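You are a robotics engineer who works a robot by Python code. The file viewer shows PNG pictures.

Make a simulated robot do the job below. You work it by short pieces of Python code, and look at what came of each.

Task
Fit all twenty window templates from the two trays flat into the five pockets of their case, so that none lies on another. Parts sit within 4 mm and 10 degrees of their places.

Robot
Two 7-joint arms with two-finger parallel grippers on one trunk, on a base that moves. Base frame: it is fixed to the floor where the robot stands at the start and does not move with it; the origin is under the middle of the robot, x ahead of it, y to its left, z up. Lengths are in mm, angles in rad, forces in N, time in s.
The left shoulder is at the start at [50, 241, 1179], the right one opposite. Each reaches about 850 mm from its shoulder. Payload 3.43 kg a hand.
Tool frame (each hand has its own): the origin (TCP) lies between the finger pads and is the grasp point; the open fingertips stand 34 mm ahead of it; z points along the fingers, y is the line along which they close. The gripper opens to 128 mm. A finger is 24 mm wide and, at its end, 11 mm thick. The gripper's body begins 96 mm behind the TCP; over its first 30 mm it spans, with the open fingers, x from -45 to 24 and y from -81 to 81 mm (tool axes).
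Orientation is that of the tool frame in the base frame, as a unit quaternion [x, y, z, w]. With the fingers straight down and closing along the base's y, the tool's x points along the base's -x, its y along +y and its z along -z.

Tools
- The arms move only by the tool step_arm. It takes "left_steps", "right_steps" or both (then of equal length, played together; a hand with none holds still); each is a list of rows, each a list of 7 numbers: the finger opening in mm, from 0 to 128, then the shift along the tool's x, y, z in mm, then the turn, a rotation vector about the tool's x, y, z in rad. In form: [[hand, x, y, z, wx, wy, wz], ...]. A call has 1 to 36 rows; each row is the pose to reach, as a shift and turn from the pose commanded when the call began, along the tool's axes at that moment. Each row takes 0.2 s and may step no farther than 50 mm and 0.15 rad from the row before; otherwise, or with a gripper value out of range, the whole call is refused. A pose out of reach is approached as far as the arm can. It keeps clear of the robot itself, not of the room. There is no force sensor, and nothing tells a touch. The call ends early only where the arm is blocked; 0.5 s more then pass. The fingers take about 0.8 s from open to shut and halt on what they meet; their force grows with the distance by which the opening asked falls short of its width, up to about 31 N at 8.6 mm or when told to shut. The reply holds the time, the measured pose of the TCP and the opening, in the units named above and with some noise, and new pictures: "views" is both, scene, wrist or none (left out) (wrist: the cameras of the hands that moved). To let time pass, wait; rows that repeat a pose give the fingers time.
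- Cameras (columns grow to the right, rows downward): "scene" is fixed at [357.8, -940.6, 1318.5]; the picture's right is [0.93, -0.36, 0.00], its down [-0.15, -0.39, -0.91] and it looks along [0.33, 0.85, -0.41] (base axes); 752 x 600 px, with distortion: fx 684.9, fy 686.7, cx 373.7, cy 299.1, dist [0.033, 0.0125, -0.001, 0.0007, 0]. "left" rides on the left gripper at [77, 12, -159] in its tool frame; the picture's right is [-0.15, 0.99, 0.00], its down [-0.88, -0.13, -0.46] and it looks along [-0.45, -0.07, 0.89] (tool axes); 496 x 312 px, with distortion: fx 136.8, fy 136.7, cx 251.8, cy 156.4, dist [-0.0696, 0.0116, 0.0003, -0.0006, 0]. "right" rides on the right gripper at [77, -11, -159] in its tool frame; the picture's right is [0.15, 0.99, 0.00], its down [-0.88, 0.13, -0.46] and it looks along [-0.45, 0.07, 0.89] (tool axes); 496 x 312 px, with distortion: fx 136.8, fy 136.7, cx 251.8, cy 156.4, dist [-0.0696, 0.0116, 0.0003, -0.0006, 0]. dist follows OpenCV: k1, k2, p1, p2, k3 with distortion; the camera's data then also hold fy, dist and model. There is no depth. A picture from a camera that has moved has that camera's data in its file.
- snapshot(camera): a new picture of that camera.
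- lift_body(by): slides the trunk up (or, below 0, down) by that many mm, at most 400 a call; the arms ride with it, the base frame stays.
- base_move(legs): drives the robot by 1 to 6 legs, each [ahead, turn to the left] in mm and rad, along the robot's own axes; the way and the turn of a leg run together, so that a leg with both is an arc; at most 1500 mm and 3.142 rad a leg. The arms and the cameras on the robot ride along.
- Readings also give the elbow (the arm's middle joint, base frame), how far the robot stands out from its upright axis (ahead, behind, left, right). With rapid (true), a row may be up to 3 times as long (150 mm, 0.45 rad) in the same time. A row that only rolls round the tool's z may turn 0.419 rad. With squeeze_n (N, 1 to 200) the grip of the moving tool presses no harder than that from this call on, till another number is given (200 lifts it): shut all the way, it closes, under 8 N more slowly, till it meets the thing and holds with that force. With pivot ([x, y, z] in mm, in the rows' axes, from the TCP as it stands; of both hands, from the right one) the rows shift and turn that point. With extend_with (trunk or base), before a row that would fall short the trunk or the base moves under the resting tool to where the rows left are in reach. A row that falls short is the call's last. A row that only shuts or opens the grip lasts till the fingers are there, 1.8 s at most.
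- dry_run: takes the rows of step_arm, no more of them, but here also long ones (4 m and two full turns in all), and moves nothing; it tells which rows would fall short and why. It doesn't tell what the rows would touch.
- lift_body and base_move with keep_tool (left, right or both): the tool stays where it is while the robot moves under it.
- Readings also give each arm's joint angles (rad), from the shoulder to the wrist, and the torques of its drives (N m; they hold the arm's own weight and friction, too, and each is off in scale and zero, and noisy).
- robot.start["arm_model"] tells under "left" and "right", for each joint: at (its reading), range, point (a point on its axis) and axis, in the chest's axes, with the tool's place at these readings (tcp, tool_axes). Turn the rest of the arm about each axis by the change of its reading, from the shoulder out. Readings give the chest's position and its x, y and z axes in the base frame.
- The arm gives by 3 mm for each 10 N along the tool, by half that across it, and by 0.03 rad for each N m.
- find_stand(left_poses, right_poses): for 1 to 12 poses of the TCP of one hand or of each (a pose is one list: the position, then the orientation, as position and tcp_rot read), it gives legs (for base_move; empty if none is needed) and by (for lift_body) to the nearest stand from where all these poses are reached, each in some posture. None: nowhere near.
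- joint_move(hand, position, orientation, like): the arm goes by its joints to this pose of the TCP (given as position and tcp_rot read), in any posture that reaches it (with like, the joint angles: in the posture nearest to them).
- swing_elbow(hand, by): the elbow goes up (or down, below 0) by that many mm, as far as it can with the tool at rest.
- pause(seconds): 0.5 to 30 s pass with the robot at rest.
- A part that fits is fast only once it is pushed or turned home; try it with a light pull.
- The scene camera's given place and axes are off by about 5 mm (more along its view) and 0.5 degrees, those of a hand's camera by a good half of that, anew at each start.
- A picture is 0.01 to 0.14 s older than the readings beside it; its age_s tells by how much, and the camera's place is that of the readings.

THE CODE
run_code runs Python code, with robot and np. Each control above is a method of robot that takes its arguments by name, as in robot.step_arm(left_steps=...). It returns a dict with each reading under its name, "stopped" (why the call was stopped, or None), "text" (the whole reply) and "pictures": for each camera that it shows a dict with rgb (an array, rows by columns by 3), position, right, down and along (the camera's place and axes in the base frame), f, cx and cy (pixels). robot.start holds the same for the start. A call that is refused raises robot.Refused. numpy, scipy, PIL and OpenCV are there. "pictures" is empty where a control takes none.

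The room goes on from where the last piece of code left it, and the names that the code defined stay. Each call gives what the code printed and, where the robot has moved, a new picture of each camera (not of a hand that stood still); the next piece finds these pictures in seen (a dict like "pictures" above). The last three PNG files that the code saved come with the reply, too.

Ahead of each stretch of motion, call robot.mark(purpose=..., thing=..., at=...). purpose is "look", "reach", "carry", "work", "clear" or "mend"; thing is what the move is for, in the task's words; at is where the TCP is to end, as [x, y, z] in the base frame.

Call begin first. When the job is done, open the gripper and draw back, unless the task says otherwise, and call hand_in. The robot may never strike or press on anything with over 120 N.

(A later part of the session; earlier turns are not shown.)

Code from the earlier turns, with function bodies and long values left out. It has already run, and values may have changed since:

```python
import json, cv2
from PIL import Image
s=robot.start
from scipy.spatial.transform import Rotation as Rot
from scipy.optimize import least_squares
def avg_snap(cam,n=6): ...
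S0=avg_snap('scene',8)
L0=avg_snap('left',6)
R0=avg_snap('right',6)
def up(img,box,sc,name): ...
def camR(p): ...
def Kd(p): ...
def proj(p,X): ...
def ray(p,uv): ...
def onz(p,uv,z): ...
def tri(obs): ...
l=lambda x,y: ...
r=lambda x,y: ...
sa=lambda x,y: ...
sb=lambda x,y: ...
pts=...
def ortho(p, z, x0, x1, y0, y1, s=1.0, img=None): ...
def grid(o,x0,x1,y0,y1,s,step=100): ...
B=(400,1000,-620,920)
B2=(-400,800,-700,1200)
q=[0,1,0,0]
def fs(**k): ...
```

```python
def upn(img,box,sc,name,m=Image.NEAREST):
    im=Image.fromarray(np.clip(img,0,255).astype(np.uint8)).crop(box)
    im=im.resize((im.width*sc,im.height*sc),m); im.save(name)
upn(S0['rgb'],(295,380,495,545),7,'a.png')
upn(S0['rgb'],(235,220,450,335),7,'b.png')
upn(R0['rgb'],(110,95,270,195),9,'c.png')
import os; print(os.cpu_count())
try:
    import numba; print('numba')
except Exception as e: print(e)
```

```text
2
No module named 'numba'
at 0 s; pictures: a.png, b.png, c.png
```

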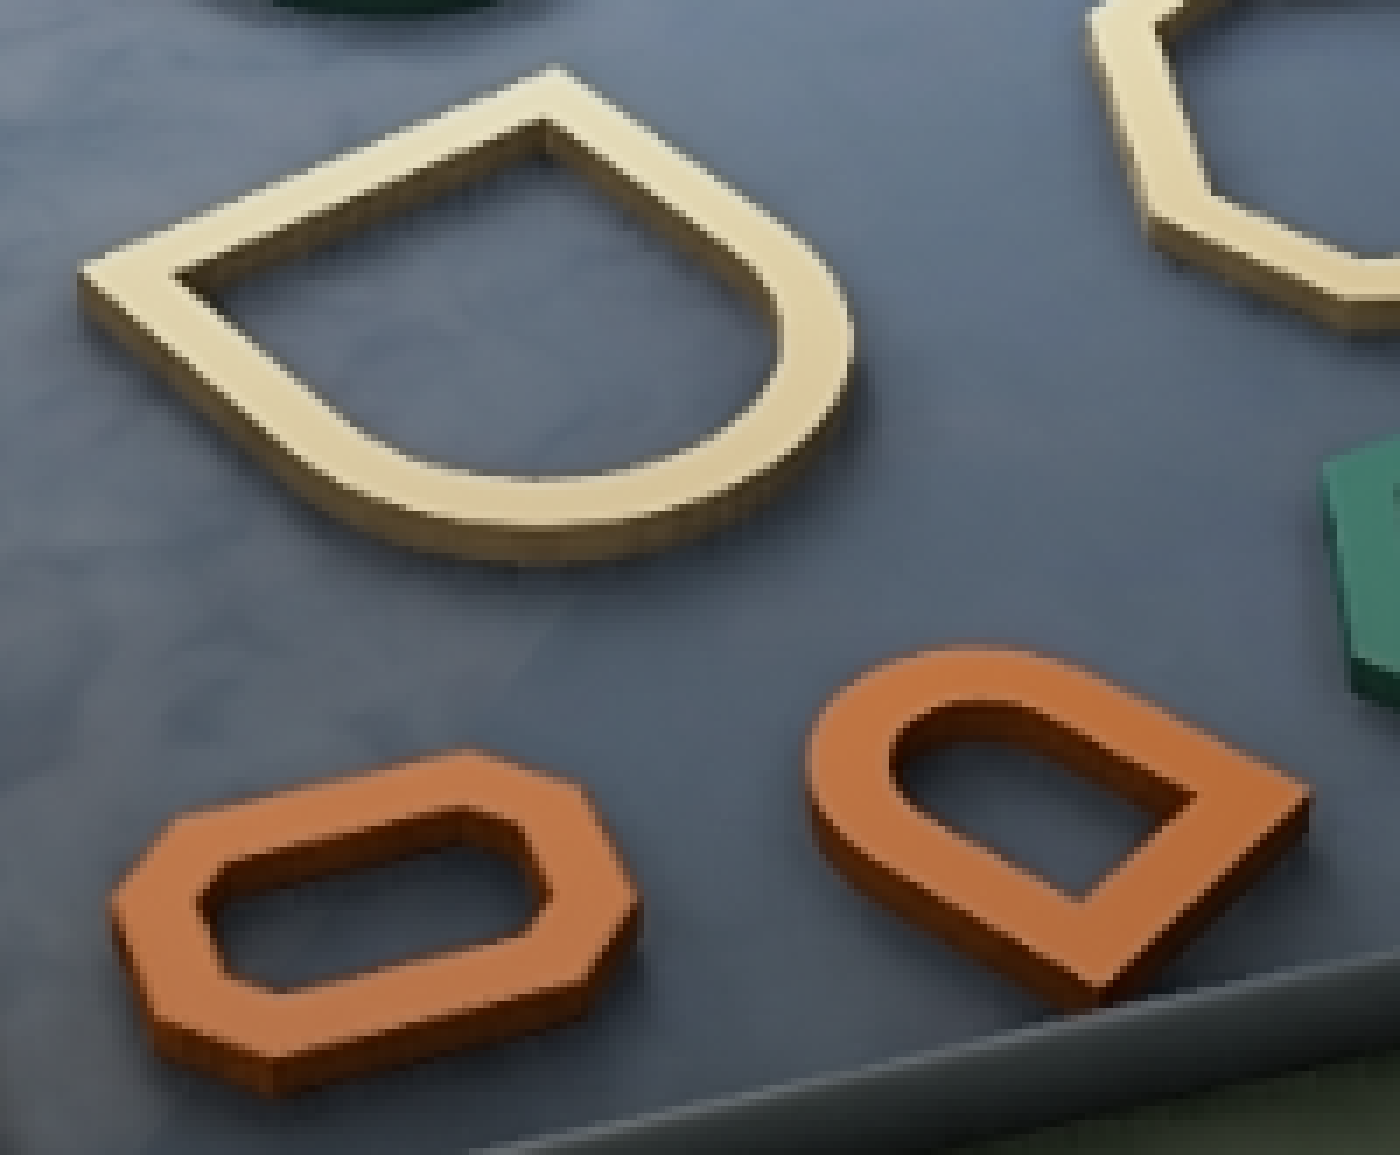

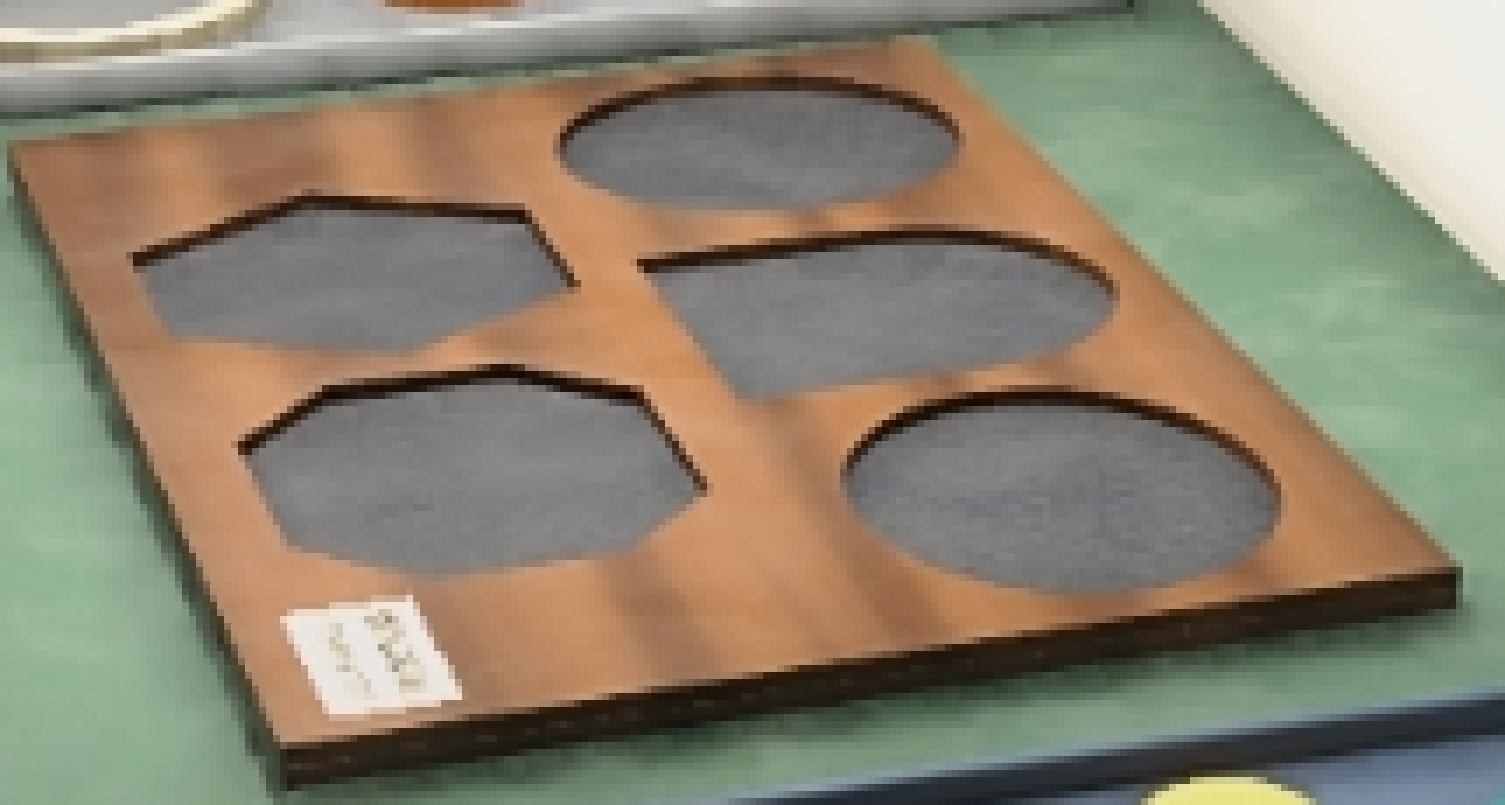

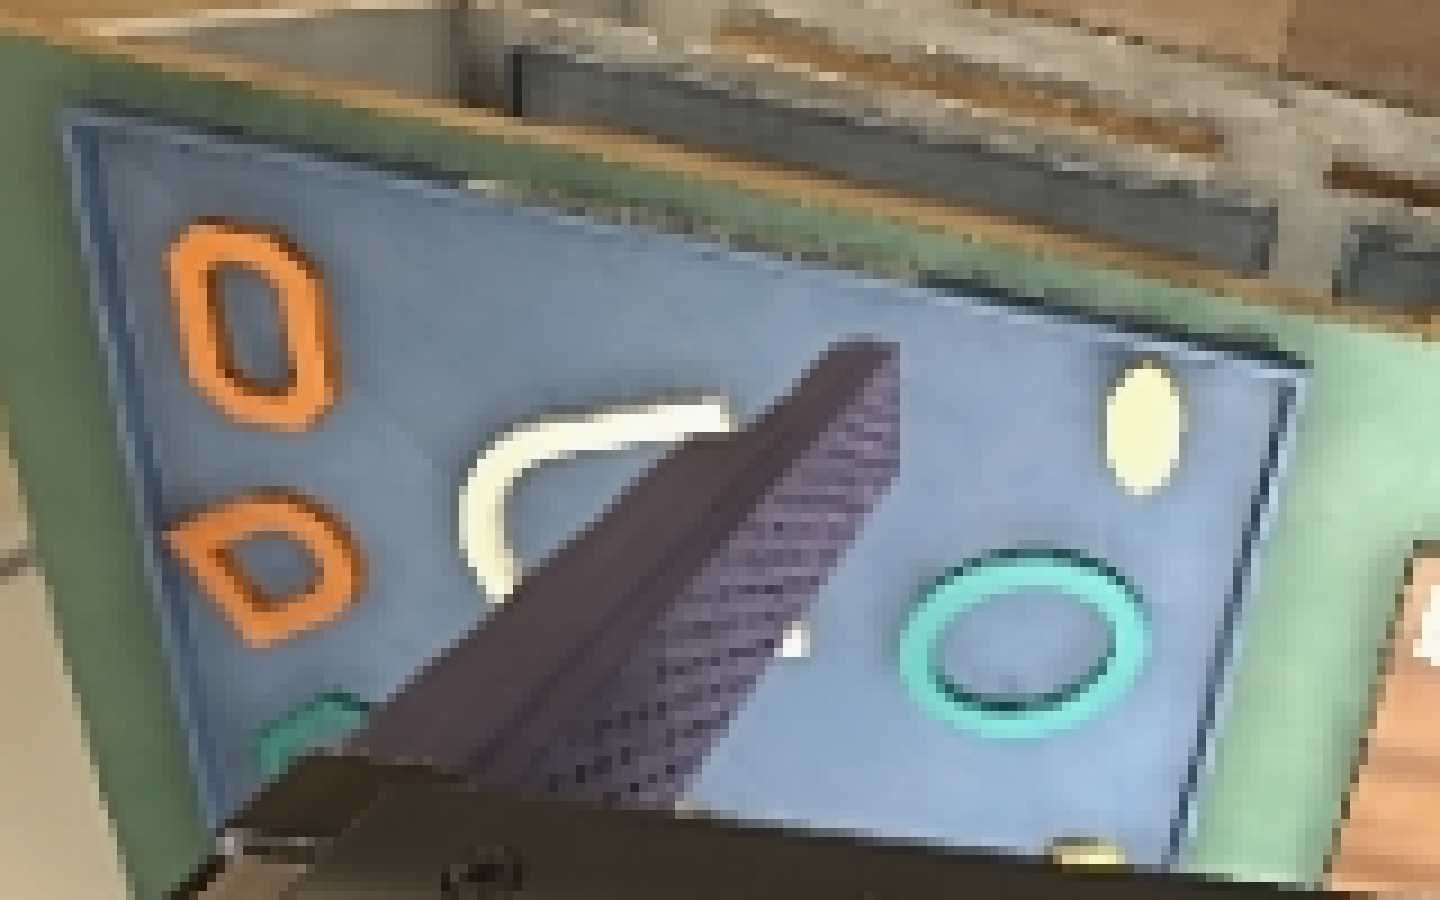

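```python
import time
from scipy.ndimage import map_coordinates, gaussian_filter
# outline models: local x = long axis / arch's round end. returns points, outward normals
def poly_pts(V,n_per):
    P=[];N=[]
    for i in range(len(V)):
        a,b=V[i],V[(i+1)%len(V)]; t=(b-a)/np.linalg.norm(b-a); k=n_per[i]
        s_=np.linspace(.12,.88,k)
        P.append(a+(b-a)*s_[:,None]); N.append(np.tile([t[1],-t[0]],(k,1)))
    return np.vstack(P),np.vstack(N)
def outline(kind,q,n=64):
    if kind=='circle':
        t=np.arange(n)*2*np.pi/n; N=np.c_[np.cos(t),np.sin(t)]; return N*q[0],N
    if kind=='oval':
        t=np.arange(n)*2*np.pi/n; P=np.c_[q[0]*np.cos(t),q[1]*np.sin(t)]; N=np.c_[q[1]*np.cos(t),q[0]*np.sin(t)]
        return P,N/np.linalg.norm(N,axis=1)[:,None]
    if kind=='hex':  # q0 apothem, corners on local x
        t=np.arange(6)*np.pi/3; return poly_pts(np.c_[np.cos(t),np.sin(t)]*q[0]/np.cos(np.pi/6),[n//6]*6)
    if kind=='oct':  # half length, half width, chamfer
        a,b,c=q; V=np.array([[a,-b+c],[a,b-c],[a-c,b],[-a+c,b],[-a,b-c],[-a,-b+c],[-a+c,-b],[a-c,-b]])
        k=n//8; return poly_pts(V,[k,k-2,k+4,k-2,k,k-2,k+4,k-2])
    if kind=='arch': # half length, half width
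        a,b=q; k=n//5
        P,N=poly_pts(np.array([[a-b,b],[-a,b],[-a,-b],[a-b,-b]]),[k,k+4,k,1]); P=P[:-1];N=N[:-1]
        t=np.linspace(-np.pi/2,np.pi/2,2*k); N2=np.c_[np.cos(t),np.sin(t)]
        return np.vstack([P,N2*b+[a-b,0]]),np.vstack([N,N2])
def rot2(a): return np.array([[np.cos(a),-np.sin(a)],[np.sin(a),np.cos(a)]])
def place(P,N,pose,z):
    R=rot2(pose[2]); return np.c_[P@R.T+pose[:2],np.full(len(P),z)],np.c_[N@R.T,np.zeros(len(P))]
def img_normals(p,X,N):
    uv=proj(p,X); T=np.c_[-N[:,1],N[:,0],0*N[:,0]]
    t=proj(p,X+T*.1)-uv; t/=np.linalg.norm(t,axis=1)[:,None]; n=np.c_[t[:,1],-t[:,0]]
    m=(proj(p,X+N*.1)-uv)/.1; sc=(m*n).sum(1); n*=np.sign(sc)[:,None]
    return uv,n,np.abs(sc)
def samp(img,uv):
    return np.stack([map_coordinates(img[...,c],[uv[...,1],uv[...,0]],order=3,mode='nearest',prefilter=False) for c in range(3)],-1)
from scipy.ndimage import spline_filter
def spl(p):
    if 'spl' not in p: p['spl']=np.stack([spline_filter(np.asarray(p['rgb'][...,c],float),3) for c in range(3)],-1)
    return p['spl']
def find_edge(p,uv,n,rng,w):
    s_=np.arange(-rng-.5,rng+.51,.1); pr=samp(spl(p),uv[:,None]+s_[None,:,None]*n[:,None])@w
    g=pr[:,:-10]-pr[:,10:]; s2=s_[5:-5]; i=g.argmax(1)
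    return s2[i],g.max(1)
def fit_free(p,kind,pose,qo,qi,z,w,rngs=(6,3,1.5,1.5)):
    x=np.r_[pose,qo,qi if qi is not None else []]; no=len(qo)
    def model(x):
        P,N=outline(kind,x[3:3+no])
        if qi is not None:
            P2,N2=outline(kind,x[3+no:]); P=np.vstack([P,P2]);N=np.vstack([N,-N2])
        return place(P,N,x[:3],z)
    for rng in rngs:
        X,N=model(x); uv,n,sc=img_normals(p,X,N); d,g=find_edge(p,uv,n,rng,w); tgt=uv+n*d[:,None]; ok=g>6
        f=lambda y:np.r_[((proj(p,model(y)[0])-tgt)*n).sum(1)[ok],(y-x)*1e-3]
        x=least_squares(f,x,loss='soft_l1',f_scale=.2).x
    return x,np.median(np.abs(f(x))),proj(p,model(x)[0])
W={'cream':np.array([.5,.5,0]),'teal':np.array([-.3,1,0]),'orange':np.array([1,.3,0]),'yellow':np.array([.6,.6,-.2])}
D=np.pi/180
init={('yellow','oval'):([521,-124,0],[23,14],None),('teal','oval'):([618,-160,-60*D],[50,38],[38,27]),
('yellow','circle'):([731,-127,0],[19],None),('teal','circle'):([810,-178,0],[44],[33]),
('cream','arch'):([593,-308,-73*D],[58,50],[47,39]),('cream','oct'):([769,-305,62*D],[60,51,28],[49,40,22]),
('orange','oct'):([527,-436,0],[35,26,13],[24,15,7]),('orange','arch'):([626,-451,118*D],[33,25],[22,14]),
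('teal','hex'):([730,-435,9*D],[40],[29]),('yellow','hex'):([820,-474,45*D],[17],None)}
vis=cv2.resize(np.clip(S0['rgb'],0,255).astype(np.uint8),None,fx=3,fy=3,interpolation=cv2.INTER_CUBIC)
F0={}
for k,(pose,qo,qi) in init.items():
    x,e,uv=fit_free(S0,k[1],np.array(pose,float),qo,qi,849,W[k[0]],rngs=(4,3,2,1.5,1.5)); F0[k]=x
    print(k,np.round(x[:2],1),round(x[2]/D,1),np.round(x[3:],2),round(e,2))
    for u in uv: cv2.circle(vis,(int(round(u[0]*3+1)),int(round(u[1]*3+1))),1,(255,0,0),-1)
Image.fromarray(vis[900:1770,660:2100]).save('a.png')
```

```text
('yellow', 'oval') [ 521.1 -121. ] 2.6 [23.29 12.61] 0.11
('teal', 'oval') [ 617.4 -157.4] -60.9 [48.94 38.45 37.16 26.55] 0.1
('yellow', 'circle') [759.6  34. ] -393.7 [511.78] 0.06
('teal', 'circle') [ 809.2 -172.7] -31.2 [422.43 305.16] 0.18
('cream', 'arch') [ 596.4 -310.3] -73.9 [57.79 52.16 46.06 40.48] 0.03
('cream', 'oct') [ 768.5 -304.6] 72.6 [61.27 51.02 28.29 49.54 39.59 21.27] 0.09
('orange', 'oct') [ 526.9 -434.8] -1.7 [35.12 25.24 12.87 24.12 14.17  6.42] 0.09
('orange', 'arch') [ 622.9 -446.4] 117.8 [32.55 26.85 20.61 14.82] 0.0
('teal', 'hex') [ 730.5 -433.2] 6.2 [41.55 30.53] 0.1
('yellow', 'hex') [ 822.7 -474.1] 26.6 [16.37] 0.1
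at 0 s; pictures: a.png
```

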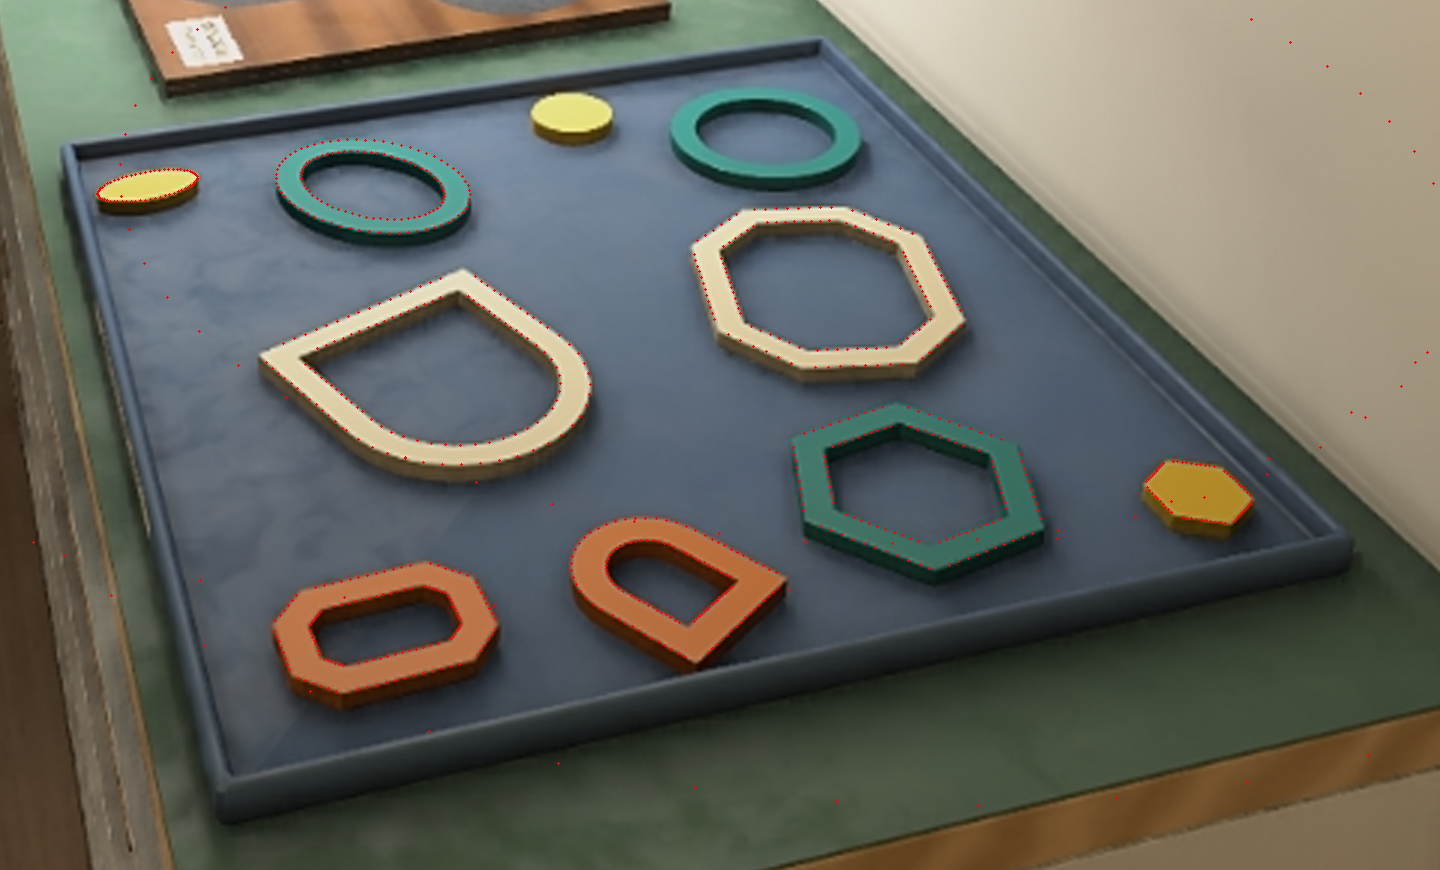

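```python
# table's front edge from both hand cameras
for nm,p,uvs in [('L',L0,[l(22,184),l(1466,103)]),('R',R0,[r(43,70),r(1542,412)])]:
    print(nm,np.round(onz(p,np.array(uvs),838),0))
# knee front from both
def back(p,x,y,z): return proj(p,np.array([x,y,z],float))
print('left knee',tri([(L0,back(L0,97,55,90)),(R0,back(R0,85,225,90))]))
print('right knee',tri([(L0,back(L0,92,-320,90)),(R0,back(R0,85,-142,90))]))
Rt={'yel hex':(812,-482),'teal hex':(722,-438),'cream oct':(760,-307),'teal circ':(802,-177),'P circ':(768,303),'P arch':(762,175),'P hex':(632,243)}
Lt={'teal arch':(885,750),'cream oval':(875,622),'cream hex':(862,495),'teal oct':(760,745),'P oval':(755,43),'P arch':(762,175),'P oct':(625,103)}
h=-0.085
for v in [130,150,170,190,210]:
    b=np.array([476,0])+rot2(h)@[-200,v]
    sr=b+rot2(h)@[50,-241]; sl=b+rot2(h)@[50,241]
    print(v,b.round(),{k:int(np.linalg.norm(sr-x)) for k,x in Rt.items()},{k:int(np.linalg.norm(sl-x)) for k,x in Lt.items()})
```

```text
L [[ 424. -546.  838.]
 [ 549.  877.  838.]]
R [[ 432. -541.  838.]
 [ 545.  879.  838.]]
left knee (array([165.38872176, 124.20929428, 447.77607639]), [array([0.2, 0.6]), array([ 0.1, -0.7])])
right knee (array([ 167.51665533, -129.07352603,  466.31988883]), [array([0.5, 1. ]), array([ 0.1, -1.3])])
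130 [288. 147.] {'yel hex': 626, 'teal hex': 528, 'cream oct': 489, 'teal circ': 491, 'P circ': 603, 'P arch': 521, 'P hex': 464} {'teal arch': 642, 'cream oval': 569, 'cream hex': 516, 'teal oct': 541, 'P oval': 522, 'P arch': 454, 'P oct': 386}
150 [289. 166.] {'yel hex': 637, 'teal hex': 540, 'cream oct': 497, 'teal circ': 493, 'P circ': 588, 'P arch': 510, 'P hex': 448} {'teal arch': 629, 'cream oval': 560, 'cream hex': 510, 'teal oct': 526, 'P oval': 534, 'P arch': 462, 'P oct': 399}
170 [291. 186.] {'yel hex': 649, 'teal hex': 552, 'cream oct': 505, 'teal circ': 495, 'P circ': 574, 'P arch': 499, 'P hex': 433} {'teal arch': 617, 'cream oval': 551, 'cream hex': 505, 'teal oct': 512, 'P oval': 546, 'P arch': 470, 'P oct': 413}
190 [293. 206.] {'yel hex': 661, 'teal hex': 565, 'cream oct': 513, 'teal circ': 499, 'P circ': 561, 'P arch': 488, 'P hex': 418} {'teal arch': 605, 'cream oval': 542, 'cream hex': 501, 'teal oct': 499, 'P oval': 559, 'P arch': 480, 'P oct': 428}
210 [295. 226.] {'yel hex': 673, 'teal hex': 578, 'cream oct': 523, 'teal circ': 503, 'P circ': 548, 'P arch': 478, 'P hex': 403} {'teal arch': 594, 'cream oval': 534, 'cream hex': 498, 'teal oct': 485, 'P oval': 572, 'P arch': 490, 'P oct': 443}
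at 0 s; pictures: none, as the robot has not moved
```

```python
def drive(p,legs):
    x,y,a=p
    for d,t in legs:
        if abs(t)<1e-6: x+=d*np.cos(a); y+=d*np.sin(a)
        else: R=d/t; x+=R*(np.sin(a+t)-np.sin(a)); y+=-R*(np.cos(a+t)-np.cos(a))
        a+=t
    return np.array([x,y,a])
tg=np.r_[np.array([476,0])+rot2(h)@[-250,205],h]
mk=lambda z:[[60*z[0],z[0]],[z[1],0],[130*(z[0]-h),-(z[0]-h)]]
z=least_squares(lambda z:(drive((0,0,0.001),mk(z))-tg)[:2],[1.1,130]).x
legs=[[round(a,1),round(b,3)] for a,b in mk(z)]; print(tg,legs)
robot.mark(purpose='reach',thing='window templates in the trays',at=[660,465,1133])
r1=robot.base_move(legs=legs); print(r1['text'])
```

```text
[ 2.44306606e+02  2.25484304e+02 -8.50000000e-02] [[np.float64(65.2), np.float64(1.086)], [np.float64(140.3), 0], [np.float64(152.3), np.float64(-1.171)]]
t: 10.7
left_position: [564.5, 547.5, 1132.1]
left_tcp_rot: [-0.074, 0.997, -0.001, 0.0]
left_width: 128.1
left_joint angles: [-0.588, 2.234, 0.953, 1.868, 2.157, -1.625, 0.794]
left_joint torques: [12.94, 4.53, 3.59, -3.09, 0.07, -0.1, 0.06]
left_elbow: [314.0, 713.3, 1341.6]
right_position: [653.4, 192.4, 1088.3]
right_tcp_rot: [-0.075, 0.997, 0.0, 0.0]
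right_width: 128.0
right_joint angles: [1.71, 0.442, -1.283, 1.688, -1.396, 1.899, -1.848]
right_joint torques: [12.4, 0.02, 5.83, -0.35, 0.13, -0.1, -0.07]
right_elbow: [596.3, -86.0, 1223.7]
trunk travel left (down, up): [-350.0, 51.0]
robot x, y, heading: [214.6, 219.1, 0.154]
stands out: [476.0, 280.0, 548.0, 422.0]
chest position: [213.6, 215.3, 1179.1]
chest axes: [[0.989, 0.1481, 0.0], [-0.1481, 0.989, 0.0], [0.0, 0.0, 1.0]]
stopped in leg 3: the robot was blocked (the scanner: something stands in the base's way); the commanded pose is now the measured one
at 11 s; pictures: scene, right, left
```

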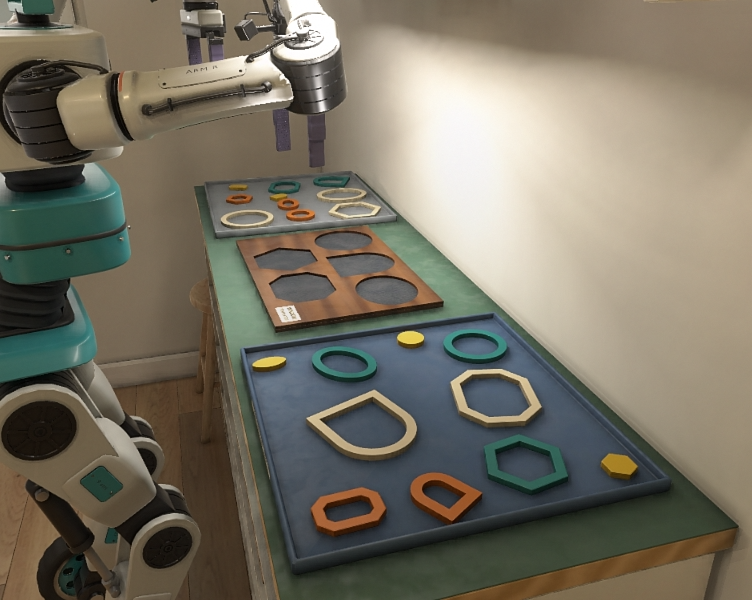

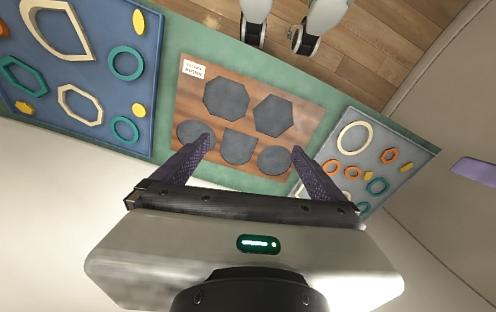

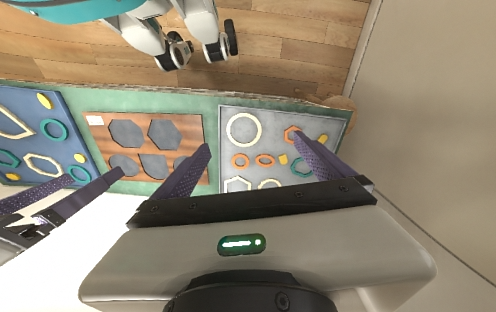

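```python
S1=avg_snap('scene',6); L1=avg_snap('left',6); R1=avg_snap('right',6)
for p in (L1,R1): p.pop('all')
L1['tool']=(np.array(r1['left_position']),np.array(r1['left_tcp_rot'])); R1['tool']=(np.array(r1['right_position']),np.array(r1['right_tcp_rot']))
L0['tool']=(np.array(s['left_position']),np.array(s['left_tcp_rot'])); R0['tool']=(np.array(s['right_position']),np.array(s['right_tcp_rot']))
Image.fromarray(grid(ortho(R1,849,*B,1.0),*B,1.0)).save('b.png')
Image.fromarray(grid(ortho(L1,849,*B,1.0),*B,1.0)).save('c.png')
up(S1['rgb'],(0,250,330,600),3,'a.png')
for u in [-280,-260,-240,-220,-200,-180]:
    b=np.array([476,0])+rot2(h)@[u,205]
    pr=b+rot2(h)@[50+595,-241]; pl=b+rot2(h)@[50+595,241]
    r_=robot.find_stand(left_poses=[[*pl,880]+q],right_poses=[[*pr,880]+q])
    if r_.get('legs') is not None:
        e=drive((214,217,.15),r_['legs']); print(u,r_['legs'],r_['by'],e, rot2(-h)@(e[:2]-[476,0]))
    else: print(u,None)
```

```text
-280 None
-260 None
-240 None
-220 None
-200 None
-180 None
at 11 s; pictures: scene, b.png, c.png, a.png
```

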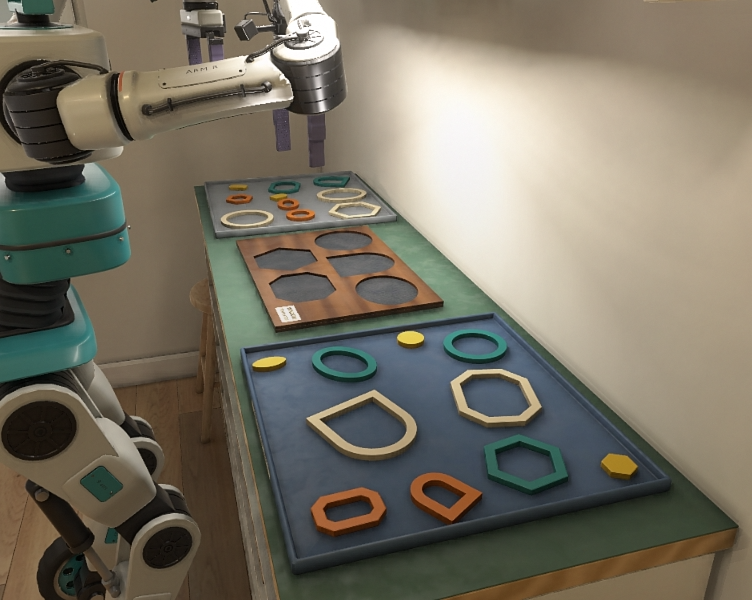

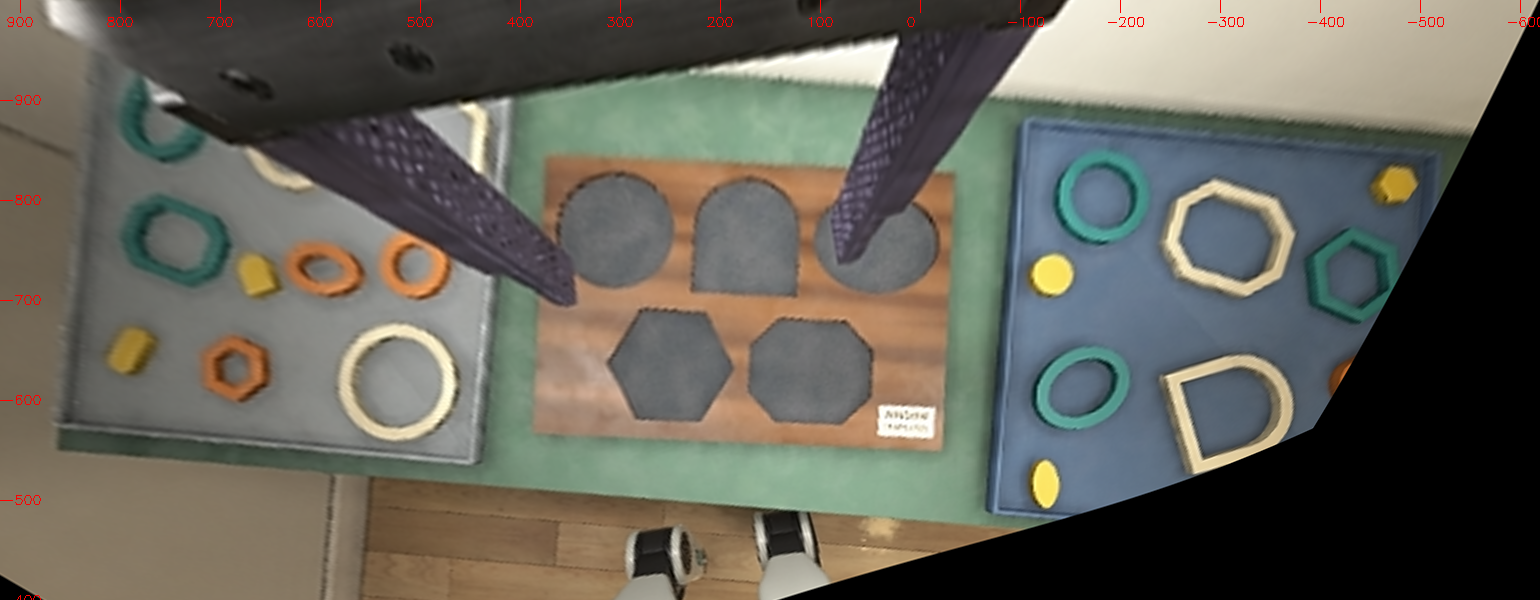

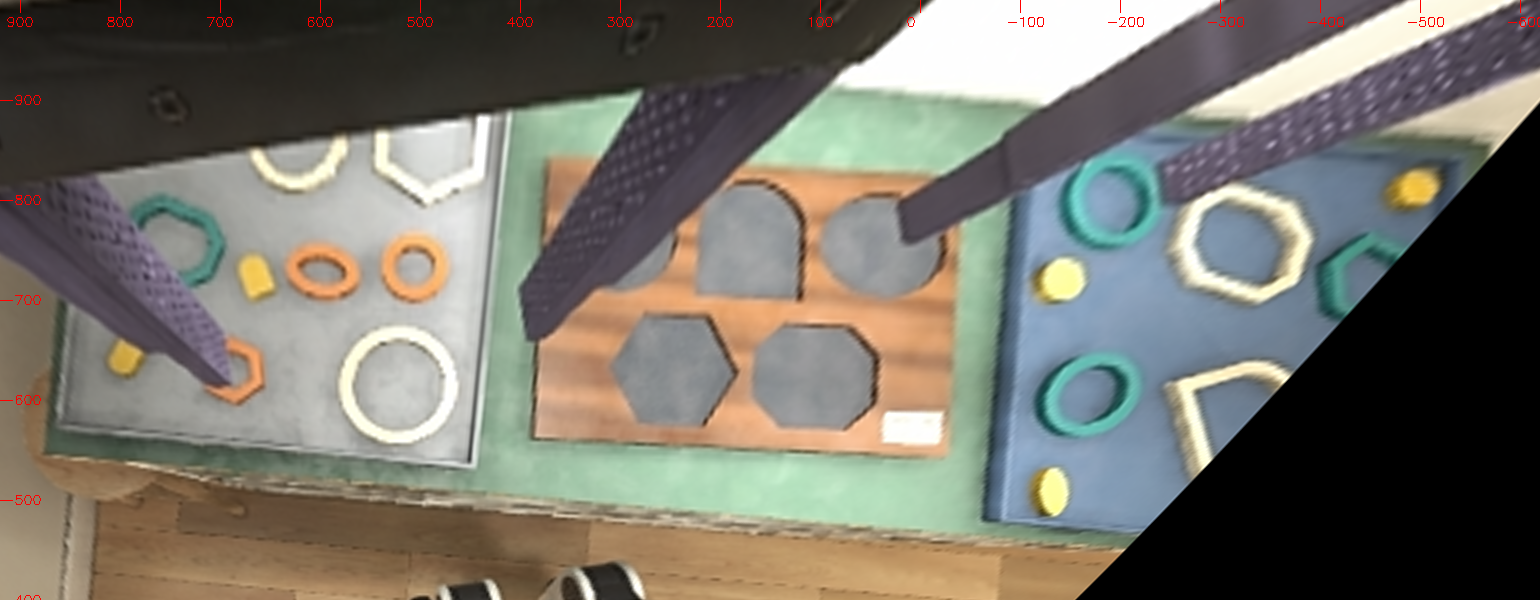

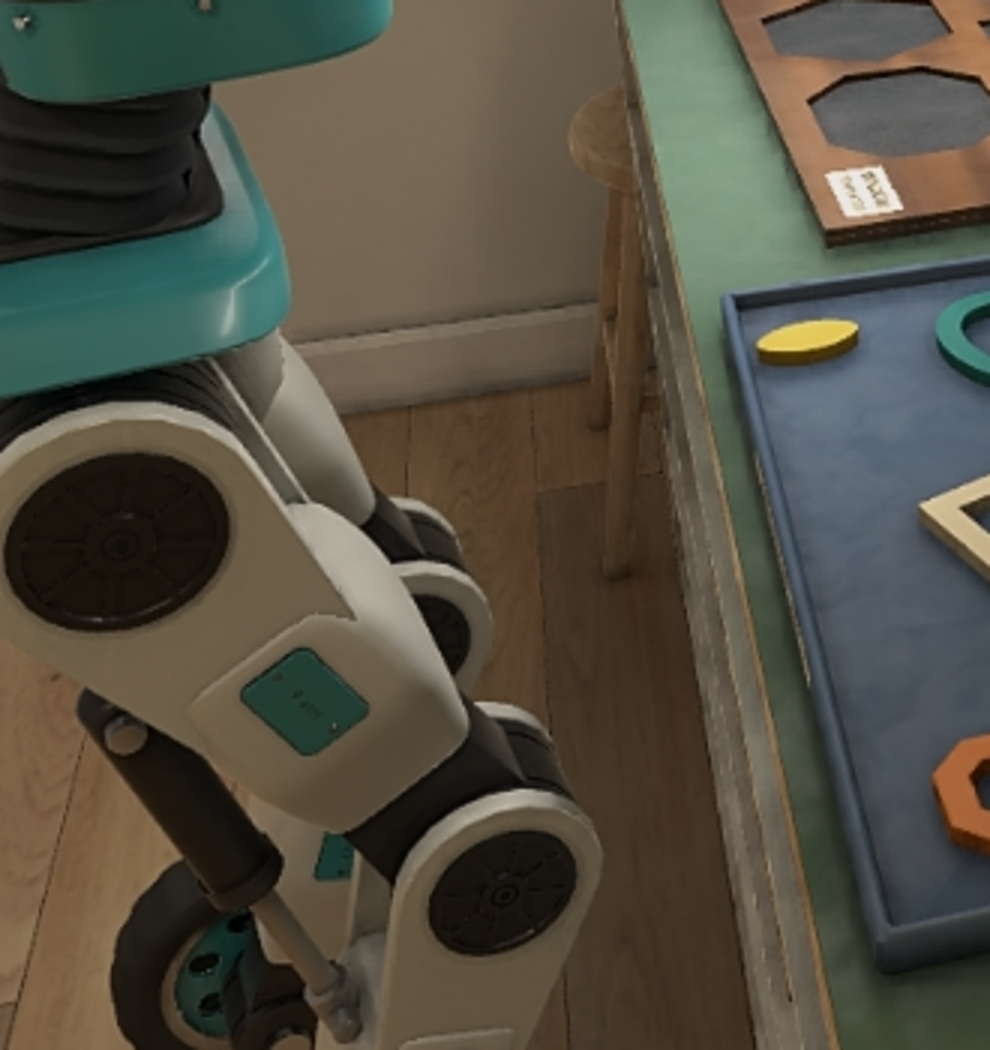

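```python
def qdown(yaw): # tool down; yaw = turn about base z from the start orientation
    return (Rot.from_euler('z',yaw)*Rot.from_quat([0,1,0,0]))
st=r1
def rel(hand,P,Rr,st_=None):
    st_=st_ or st
    R0_=Rot.from_quat(st_[hand+'_tcp_rot']); p0=np.array(st_[hand+'_position'])
    return list(R0_.inv().apply(np.array(P)-p0))+list((R0_.inv()*Rr).as_rotvec())
b=np.array([214,216]); hh=.15
for d in [560,580,590,600,610]:
    pr=b+rot2(hh)@[50+d,-241]
    r_=robot.dry_run(right_steps=[[100]+rel('right',[*pr,880],qdown(hh))]); print(d,r_['text'])
for rr in [540,560,575]:
  for u in [-300,-280,-260,-240,-220,-200]:
    b=np.array([476,0])+rot2(h)@[u,205]
    pr=b+rot2(h)@[50+rr,-241]; pl=b+rot2(h)@[50+rr,241]
    r_=robot.find_stand(left_poses=[[*pl,880]+q],right_poses=[[*pr,880]+q])
    if r_.get('legs') is not None:
        e=drive((214,217,.15),r_['legs']); print(rr,u,r_['legs'],r_['by'],e.round(2), (rot2(-h)@(e[:2]-[476,0])).round())
    else: print(rr,u,None)
```

```text
560 every row is in reach
580 every row is in reach
590 every row is in reach
600 every row is in reach
610 every row is in reach
540 -300 [] 0.0 [2.14e+02 2.17e+02 1.50e-01] [-279.  194.]
540 -280 [[0.0, -1.571], [-75.0, 0.0], [0.0, 1.309]] 0.0 [ 2.0281e+02  2.9116e+02 -1.1000e-01] [-297.  267.]
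540 -260 None
540 -240 None
540 -220 None
540 -200 None
560 -300 [[0.0, -1.571], [-75.0, 0.0], [0.0, 1.309]] 0.0 [ 2.0281e+02  2.9116e+02 -1.1000e-01] [-297.  267.]
560 -280 None
560 -260 None
560 -240 None
560 -220 None
560 -200 None
575 -300 None
575 -280 None
575 -260 None
575 -240 None
575 -220 None
575 -200 None
at 11 s; pictures: scene
```

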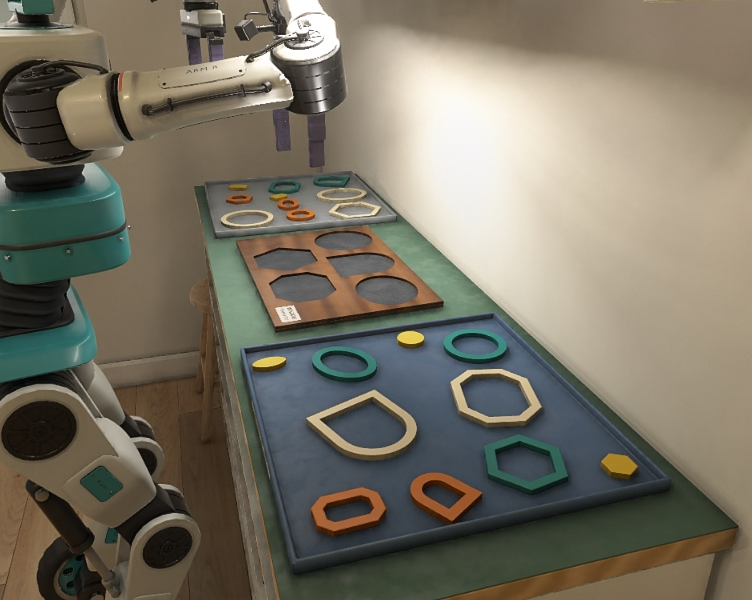

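```python
b=np.array([214,216]); hh=.15
for d in [615,620,640,660,700]:
    pr=b+rot2(hh)@[50+d,-241]
    r_=robot.dry_run(right_steps=[[100]+rel('right',[*pr,880],qdown(hh))]); print(d,r_['text'])
print({k:v for k,v in r_.items() if k!='text'})
sr=b+rot2(hh)@[50,-241]; sl=b+rot2(hh)@[50,241]
for k,x in Rt.items():
    print('R',k,int(np.linalg.norm(sr-x)),robot.dry_run(right_steps=[[100]+rel('right',[*x,880],qdown(0))])['text'])
for k,x in Lt.items():
    print('L',k,int(np.linalg.norm(sl-x)),robot.dry_run(left_steps=[[100]+rel('left',[*x,880],qdown(0))])['text'])
```

```text
615 right hand would fall short: row 1 (row 1: joint 7 at its end (1 is at the shoulder); short by 8.0 mm and 0.0 rad; no clear posture reaches the last pose from here; it does with the base 100.0 mm ahead and 0.0 to the left; it does with the tool turned by [0.035, -0.262, 0.0] rad about the base axes; with extend_with the robot looks for a place from which the rows are in reach)
620 right hand would fall short: row 1 (row 1: joint 7 at its end (1 is at the shoulder); short by 16.0 mm and 0.0 rad; no clear posture reaches the last pose from here; it does with the base 100.0 mm ahead and 0.0 to the left; it does with the tool turned by [0.035, -0.262, 0.0] rad about the base axes; with extend_with the robot looks for a place from which the rows are in reach)
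640 right hand would fall short: row 1 (row 1: joint 7 at its end (1 is at the shoulder); short by 41.0 mm and 0.0 rad; no clear posture reaches the last pose from here; it does with the base 100.0 mm ahead and 0.0 to the left; it does with the tool turned by [0.07, -0.524, 0.0] rad about the base axes; with extend_with the robot looks for a place from which the rows are in reach)
660 right hand would fall short: row 1 (row 1: joint 7 at its end (1 is at the shoulder); short by 65.0 mm and 0.0 rad; no clear posture reaches the last pose from here; it does with the base 100.0 mm ahead and 0.0 to the left; it does with the tool turned by [0.07, -0.524, 0.0] rad about the base axes; with extend_with the robot looks for a place from which the rows are in reach)
700 right hand would fall short: row 1 (row 1: joint 7 at its end (1 is at the shoulder); short by 113.0 mm and 0.0 rad; no clear posture reaches the last pose from here; it does with the base 200.0 mm ahead and 0.0 to the left; with extend_with the robot looks for a place from which the rows are in reach)
{'stopped': None, 'right hand would fall short': 'row 1 (row 1: joint 7 at its end (1 is at the shoulder); short by 113.0 mm and 0.0 rad; no clear posture reaches the last pose from here; it does with the base 200.0 mm ahead and 0.0 to the left; with extend_with the robot looks for a place from which the rows are in reach)', 'pictures': {}}
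R yel hex 693 right hand would fall short: row 1 (row 1: joint 7 at its end (1 is at the shoulder); short by 251.0 mm and 0.052 rad; no clear posture reaches the last pose from here; it does with the base 300.0 mm ahead and 0.0 to the left; with extend_with the robot looks for a place from which the rows are in reach)
R teal hex 598 right hand would fall short: row 1 (row 1: joint 7 at its end (1 is at the shoulder); short by 170.0 mm and 0.035 rad; another posture of the arm reaches the last pose; with extend_with the robot looks for a place from which the rows are in reach)
R cream oct 545 right hand would fall short: row 1 (row 1: joint 7 at its end (1 is at the shoulder); short by 45.0 mm and 0.0 rad; another posture of the arm reaches the last pose; with extend_with the robot looks for a place from which the rows are in reach)
R teal circ 528 every row is in reach
R P circ 566 every row is in reach
R P arch 499 every row is in reach
R P hex 420 every row is in reach
L teal arch 717 left hand would fall short: row 1 (row 1: joint 1, 2 at its end (1 is at the shoulder); short by 192.0 mm and 0.052 rad; no clear posture reaches the last pose from here; it does with the base 200.0 mm ahead and 0.0 to the left; with extend_with the robot looks for a place from which the rows are in reach)
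L cream oval 667 left hand would fall short: row 1 (row 1: joint 1, 2 at its end (1 is at the shoulder); short by 175.0 mm and 0.07 rad; no clear posture reaches the last pose from here; it does with the base 200.0 mm ahead and 0.0 to the left; it does with the tool turned by [0.0, -0.524, 0.0] rad about the base axes; with extend_with the robot looks for a place from which the rows are in reach)
L cream hex 635 left hand would fall short: row 1 (row 1: joint 1, 2 at its end (1 is at the shoulder); short by 190.0 mm and 0.07 rad; no clear posture reaches the last pose from here; it does with the base 100.0 mm ahead and 0.0 to the left; it does with the tool turned by [0.367, -0.367, 0.0] rad about the base axes; with extend_with the robot looks for a place from which the rows are in reach)
L teal oct 603 left hand would fall short: row 1 (row 1: joint 1, 2 at its end (1 is at the shoulder); short by 60.0 mm and 0.017 rad; another posture of the arm reaches the last pose; with extend_with the robot looks for a place from which the rows are in reach)
L P oval 673 left hand would fall short: row 1 (row 1: joint 1, 2 at its end (1 is at the shoulder); short by 424.0 mm and 0.105 rad; no clear posture reaches the last pose from here; with extend_with the robot looks for a place from which the rows are in reach)
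L P arch 606 left hand would fall short: row 1 (row 1: joint 1, 2 at its end (1 is at the shoulder); short by 315.0 mm and 0.087 rad; no clear posture reaches the last pose from here; it does with the base 200.0 mm ahead and 0.0 to the left; it does with the tool turned by [-0.524, 0.0, 0.0] rad about the base axes; with extend_with the robot looks for a place from which the rows are in reach)
L P oct 535 left hand would fall short: row 1 (row 1: joint 1, 2 at its end (1 is at the shoulder); short by 329.0 mm and 0.105 rad; no clear posture reaches the last pose from here; it does with the tool turned by [-0.262, 0.0, 0.0] rad about the base axes; with extend_with the robot looks for a place from which the rows are in reach)
at 11 s; pictures: scene
```

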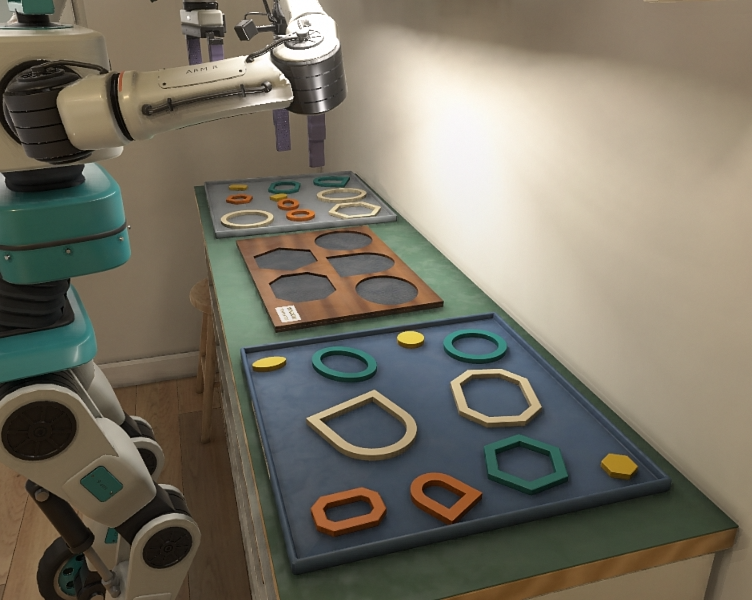

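```python
t0=time.time(); found=[]
rng=np.random.default_rng(0)
for hd in [-60,-45,-30,-15,0,15,30,45,60]:
    best=None
    for v in [-100,0,100,200,300,400]:
        for u in [-220,-250,-280]:
            b=np.array([476,0])+rot2(h)@[u,v]; a=h+hd*D
            pr=b+rot2(a)@[50+520,-241]; pl=b+rot2(a)@[50+520,241]
            r_=robot.find_stand(left_poses=[[*pl,1000]+list(qdown(a).as_quat())],right_poses=[[*pr,1000]+list(qdown(a).as_quat())])
            if r_.get('legs') is not None:
                e=drive((214,217,.15),r_['legs']); uv_=rot2(-h)@(e[:2]-[476,0]); found.append((round((e[2]-h)/D),int(uv_[0]),int(uv_[1]))); break
        if time.time()-t0>100: break
print(time.time()-t0); print(sorted(set(found)))
```

```text
31.727230310440063
[(-47, -338, -205), (-47, -335, 103), (-47, -320, -278), (-47, -317, 30), (-47, -302, -351), (-47, -299, -42), (-17, -302, -351), (-17, -299, -42), (-17, -296, 266), (-2, -296, 266), (-1, -299, -42), (13, -311, 649), (13, -296, 266), (13, -279, 193), (28, -314, 339), (28, -311, 649), (28, -296, 266), (43, -349, 485), (43, -314, 339), (43, -311, 649), (43, -296, 266)]
at 11 s; pictures: scene
```

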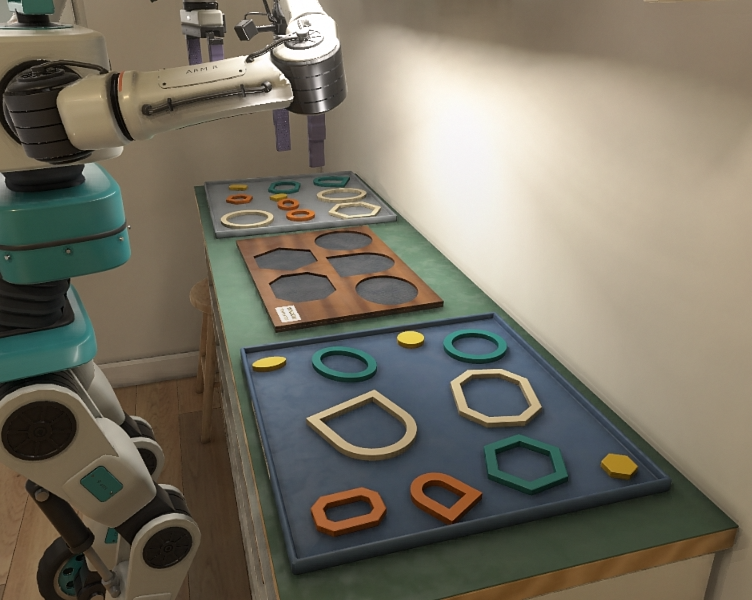

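```python
AM=s['arm_model']
def fk(hand,qj,full=False):
    m=AM[hand]; R=np.eye(3); t=np.zeros(3); pts=[]
    for i in range(7):
        a=np.array(m['axis'][i]); a/=np.linalg.norm(a); p=np.array(m['point'][i])
        pts.append(R@p+t)
        Ri=Rot.from_rotvec(a*(qj[i]-m['at'][i])).as_matrix()
        t=R@(p-Ri@p)+t; R=R@Ri
    P=R@np.array(m['tcp'])+t; Rt_=R@np.array(m['tool_axes']).T
    return (P,Rt_,np.array(pts)) if full else (P,Rt_)
def chest(st_):
    return np.array(st_['chest position']),np.array(st_['chest axes']).T
for nm,st_,pp in [('s',s,{'left':L0,'right':R0}),('r1',r1,{'left':L1,'right':R1})]:
    c,Rc=chest(st_)
    for hand in ['left','right']:
        P,R=fk(hand,st_[hand+'_joint angles']); p=pp[hand]
        Rq=Rot.from_quat(st_[hand+'_tcp_rot'])
        print(nm,hand,(c+Rc@P-st_[hand+'_position']).round(1),Rq.inv().apply(p['position']-st_[hand+'_position']).round(2),Rq.inv().apply(camR(p)).round(4).tolist())
for hand in ['left','right']:
    P,R,pts=fk(hand,np.zeros(7),True); print(hand,P.round(),R.round(2),pts.round())
print(r1['pictures']['left']['position'],L1['position'],r1['pictures']['right']['position'],R1['position'])
```

```text
s left [ 0.9 -0.2  1.1] [  76.58   11.8  -158.05] [[-0.1461, 0.9893, -0.0009], [-0.881, -0.1306, -0.4548], [-0.45, -0.0656, 0.8906]]
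s right [ 1.1 -0.6 -0.5] [  76.6  -11.8 -158.6] [[0.1466, 0.9892, 0.0002], [-0.8805, 0.1306, -0.4556], [-0.4507, 0.0666, 0.8902]]
r1 left [-1.4 -2.5  1.2] [  78.32   12.28 -160.01] [[-0.145, 0.9894, -0.0029], [-0.8804, -0.1303, -0.4559], [-0.4515, -0.0636, 0.89]]
r1 right [-0.  -2.2  0. ] [  76.68  -12.16 -159.3 ] [[0.145, 0.9894, 0.0002], [-0.8807, 0.1292, -0.4556], [-0.4509, 0.0658, 0.8902]]
left [  50.  241. -846.] [[-1. -0. -0.]
 [-0.  1.  0.]
 [ 0.  0. -1.]] [[  50.  177.    0.]
 [  50.  241.    0.]
 [  50.  241.  -93.]
 [  70.  241. -310.]
 [  50.  241. -406.]
 [  50.  241. -610.]
 [  50.  241. -665.]]
right [  50. -241. -846.] [[-1.  0.  0.]
 [ 0.  1. -0.]
 [-0. -0. -1.]] [[  50. -177.    0.]
 [  50. -241.    0.]
 [  50. -241.  -93.]
 [  70. -241. -310.]
 [  50. -241. -406.]
 [  50. -241. -610.]
 [  50. -241. -665.]]
Traceback (most recent call last):
  File "code14", line 22, in <module>
    print(r1['pictures']['left']['position'],L1['position'],r1['pictures']['right']['position'],R1['position'])
          ~~~~~~~~~~~~~~^^^^^^^^
KeyError: 'left'
at 11 s; pictures: none, as the robot has not moved
```

```python
print(seen['left']['position'] if 'left' in seen else None, L1['position'],R1['position'])
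def ik(hand,P,R,q0,wq=1e-2):
    rg=np.array(AM[hand]['range'])
    def f(qj):
        p,r_=fk(hand,qj); return np.r_[p-P,200*Rot.from_matrix(r_@R.T).as_rotvec(),wq*(qj-q0)*10]
    o=least_squares(f,np.clip(q0,rg[:,0]+.02,rg[:,1]-.02),bounds=(rg[:,0]+.01,rg[:,1]-.01))
    return o.x,np.linalg.norm(o.fun[:6])
for hand,sg in [('right',-1),('left',1)]:
    sols=[]
    for q0 in [[1.3,.5,a,1.2,b_,c_,0] for a in (-1.2,1.2) for b_ in (-1.5,1.5) for c_ in (-1.5,1.5)]:
        x,e=ik(hand,np.array([520,sg*241,-290.]),qdown(0).as_matrix(),np.array(q0,float))
        if e<1: print(hand,x.round(2),fk(hand,x,True)[2][3].round())
```

```text
[ 485.2  548.4 1292.1] [ 485.2  548.4 1292.1] [ 579.4  168.9 1247.6]
right [ 1.38  0.73 -1.45  1.5  -1.71  1.55 -2.38] [ 289. -434.  -45.]
right [ 1.26  0.71 -1.27  1.5   1.33 -1.64  0.74] [ 287. -430.  -71.]
right [ 1.92  0.6  -2.29  1.5   1.93 -1.1   0.71] [ 303. -403.   77.]
right [ 0.88  0.48 -0.62  1.5   0.86 -2.    0.56] [ 276. -375. -166.]
left [ 1.38  0.73 -1.45  1.5  -1.71  1.55 -2.38] [289. 434. -45.]
left [ 1.26  0.71 -1.27  1.5   1.33 -1.64  0.74] [286. 430. -71.]
left [ 1.92  0.6  -2.29  1.5   1.93 -1.1   0.71] [303. 403.  77.]
left [ 0.88  0.49 -0.62  1.5   0.86 -2.    0.56] [ 276.  375. -166.]
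at 11 s; pictures: none, as the robot has not moved
```

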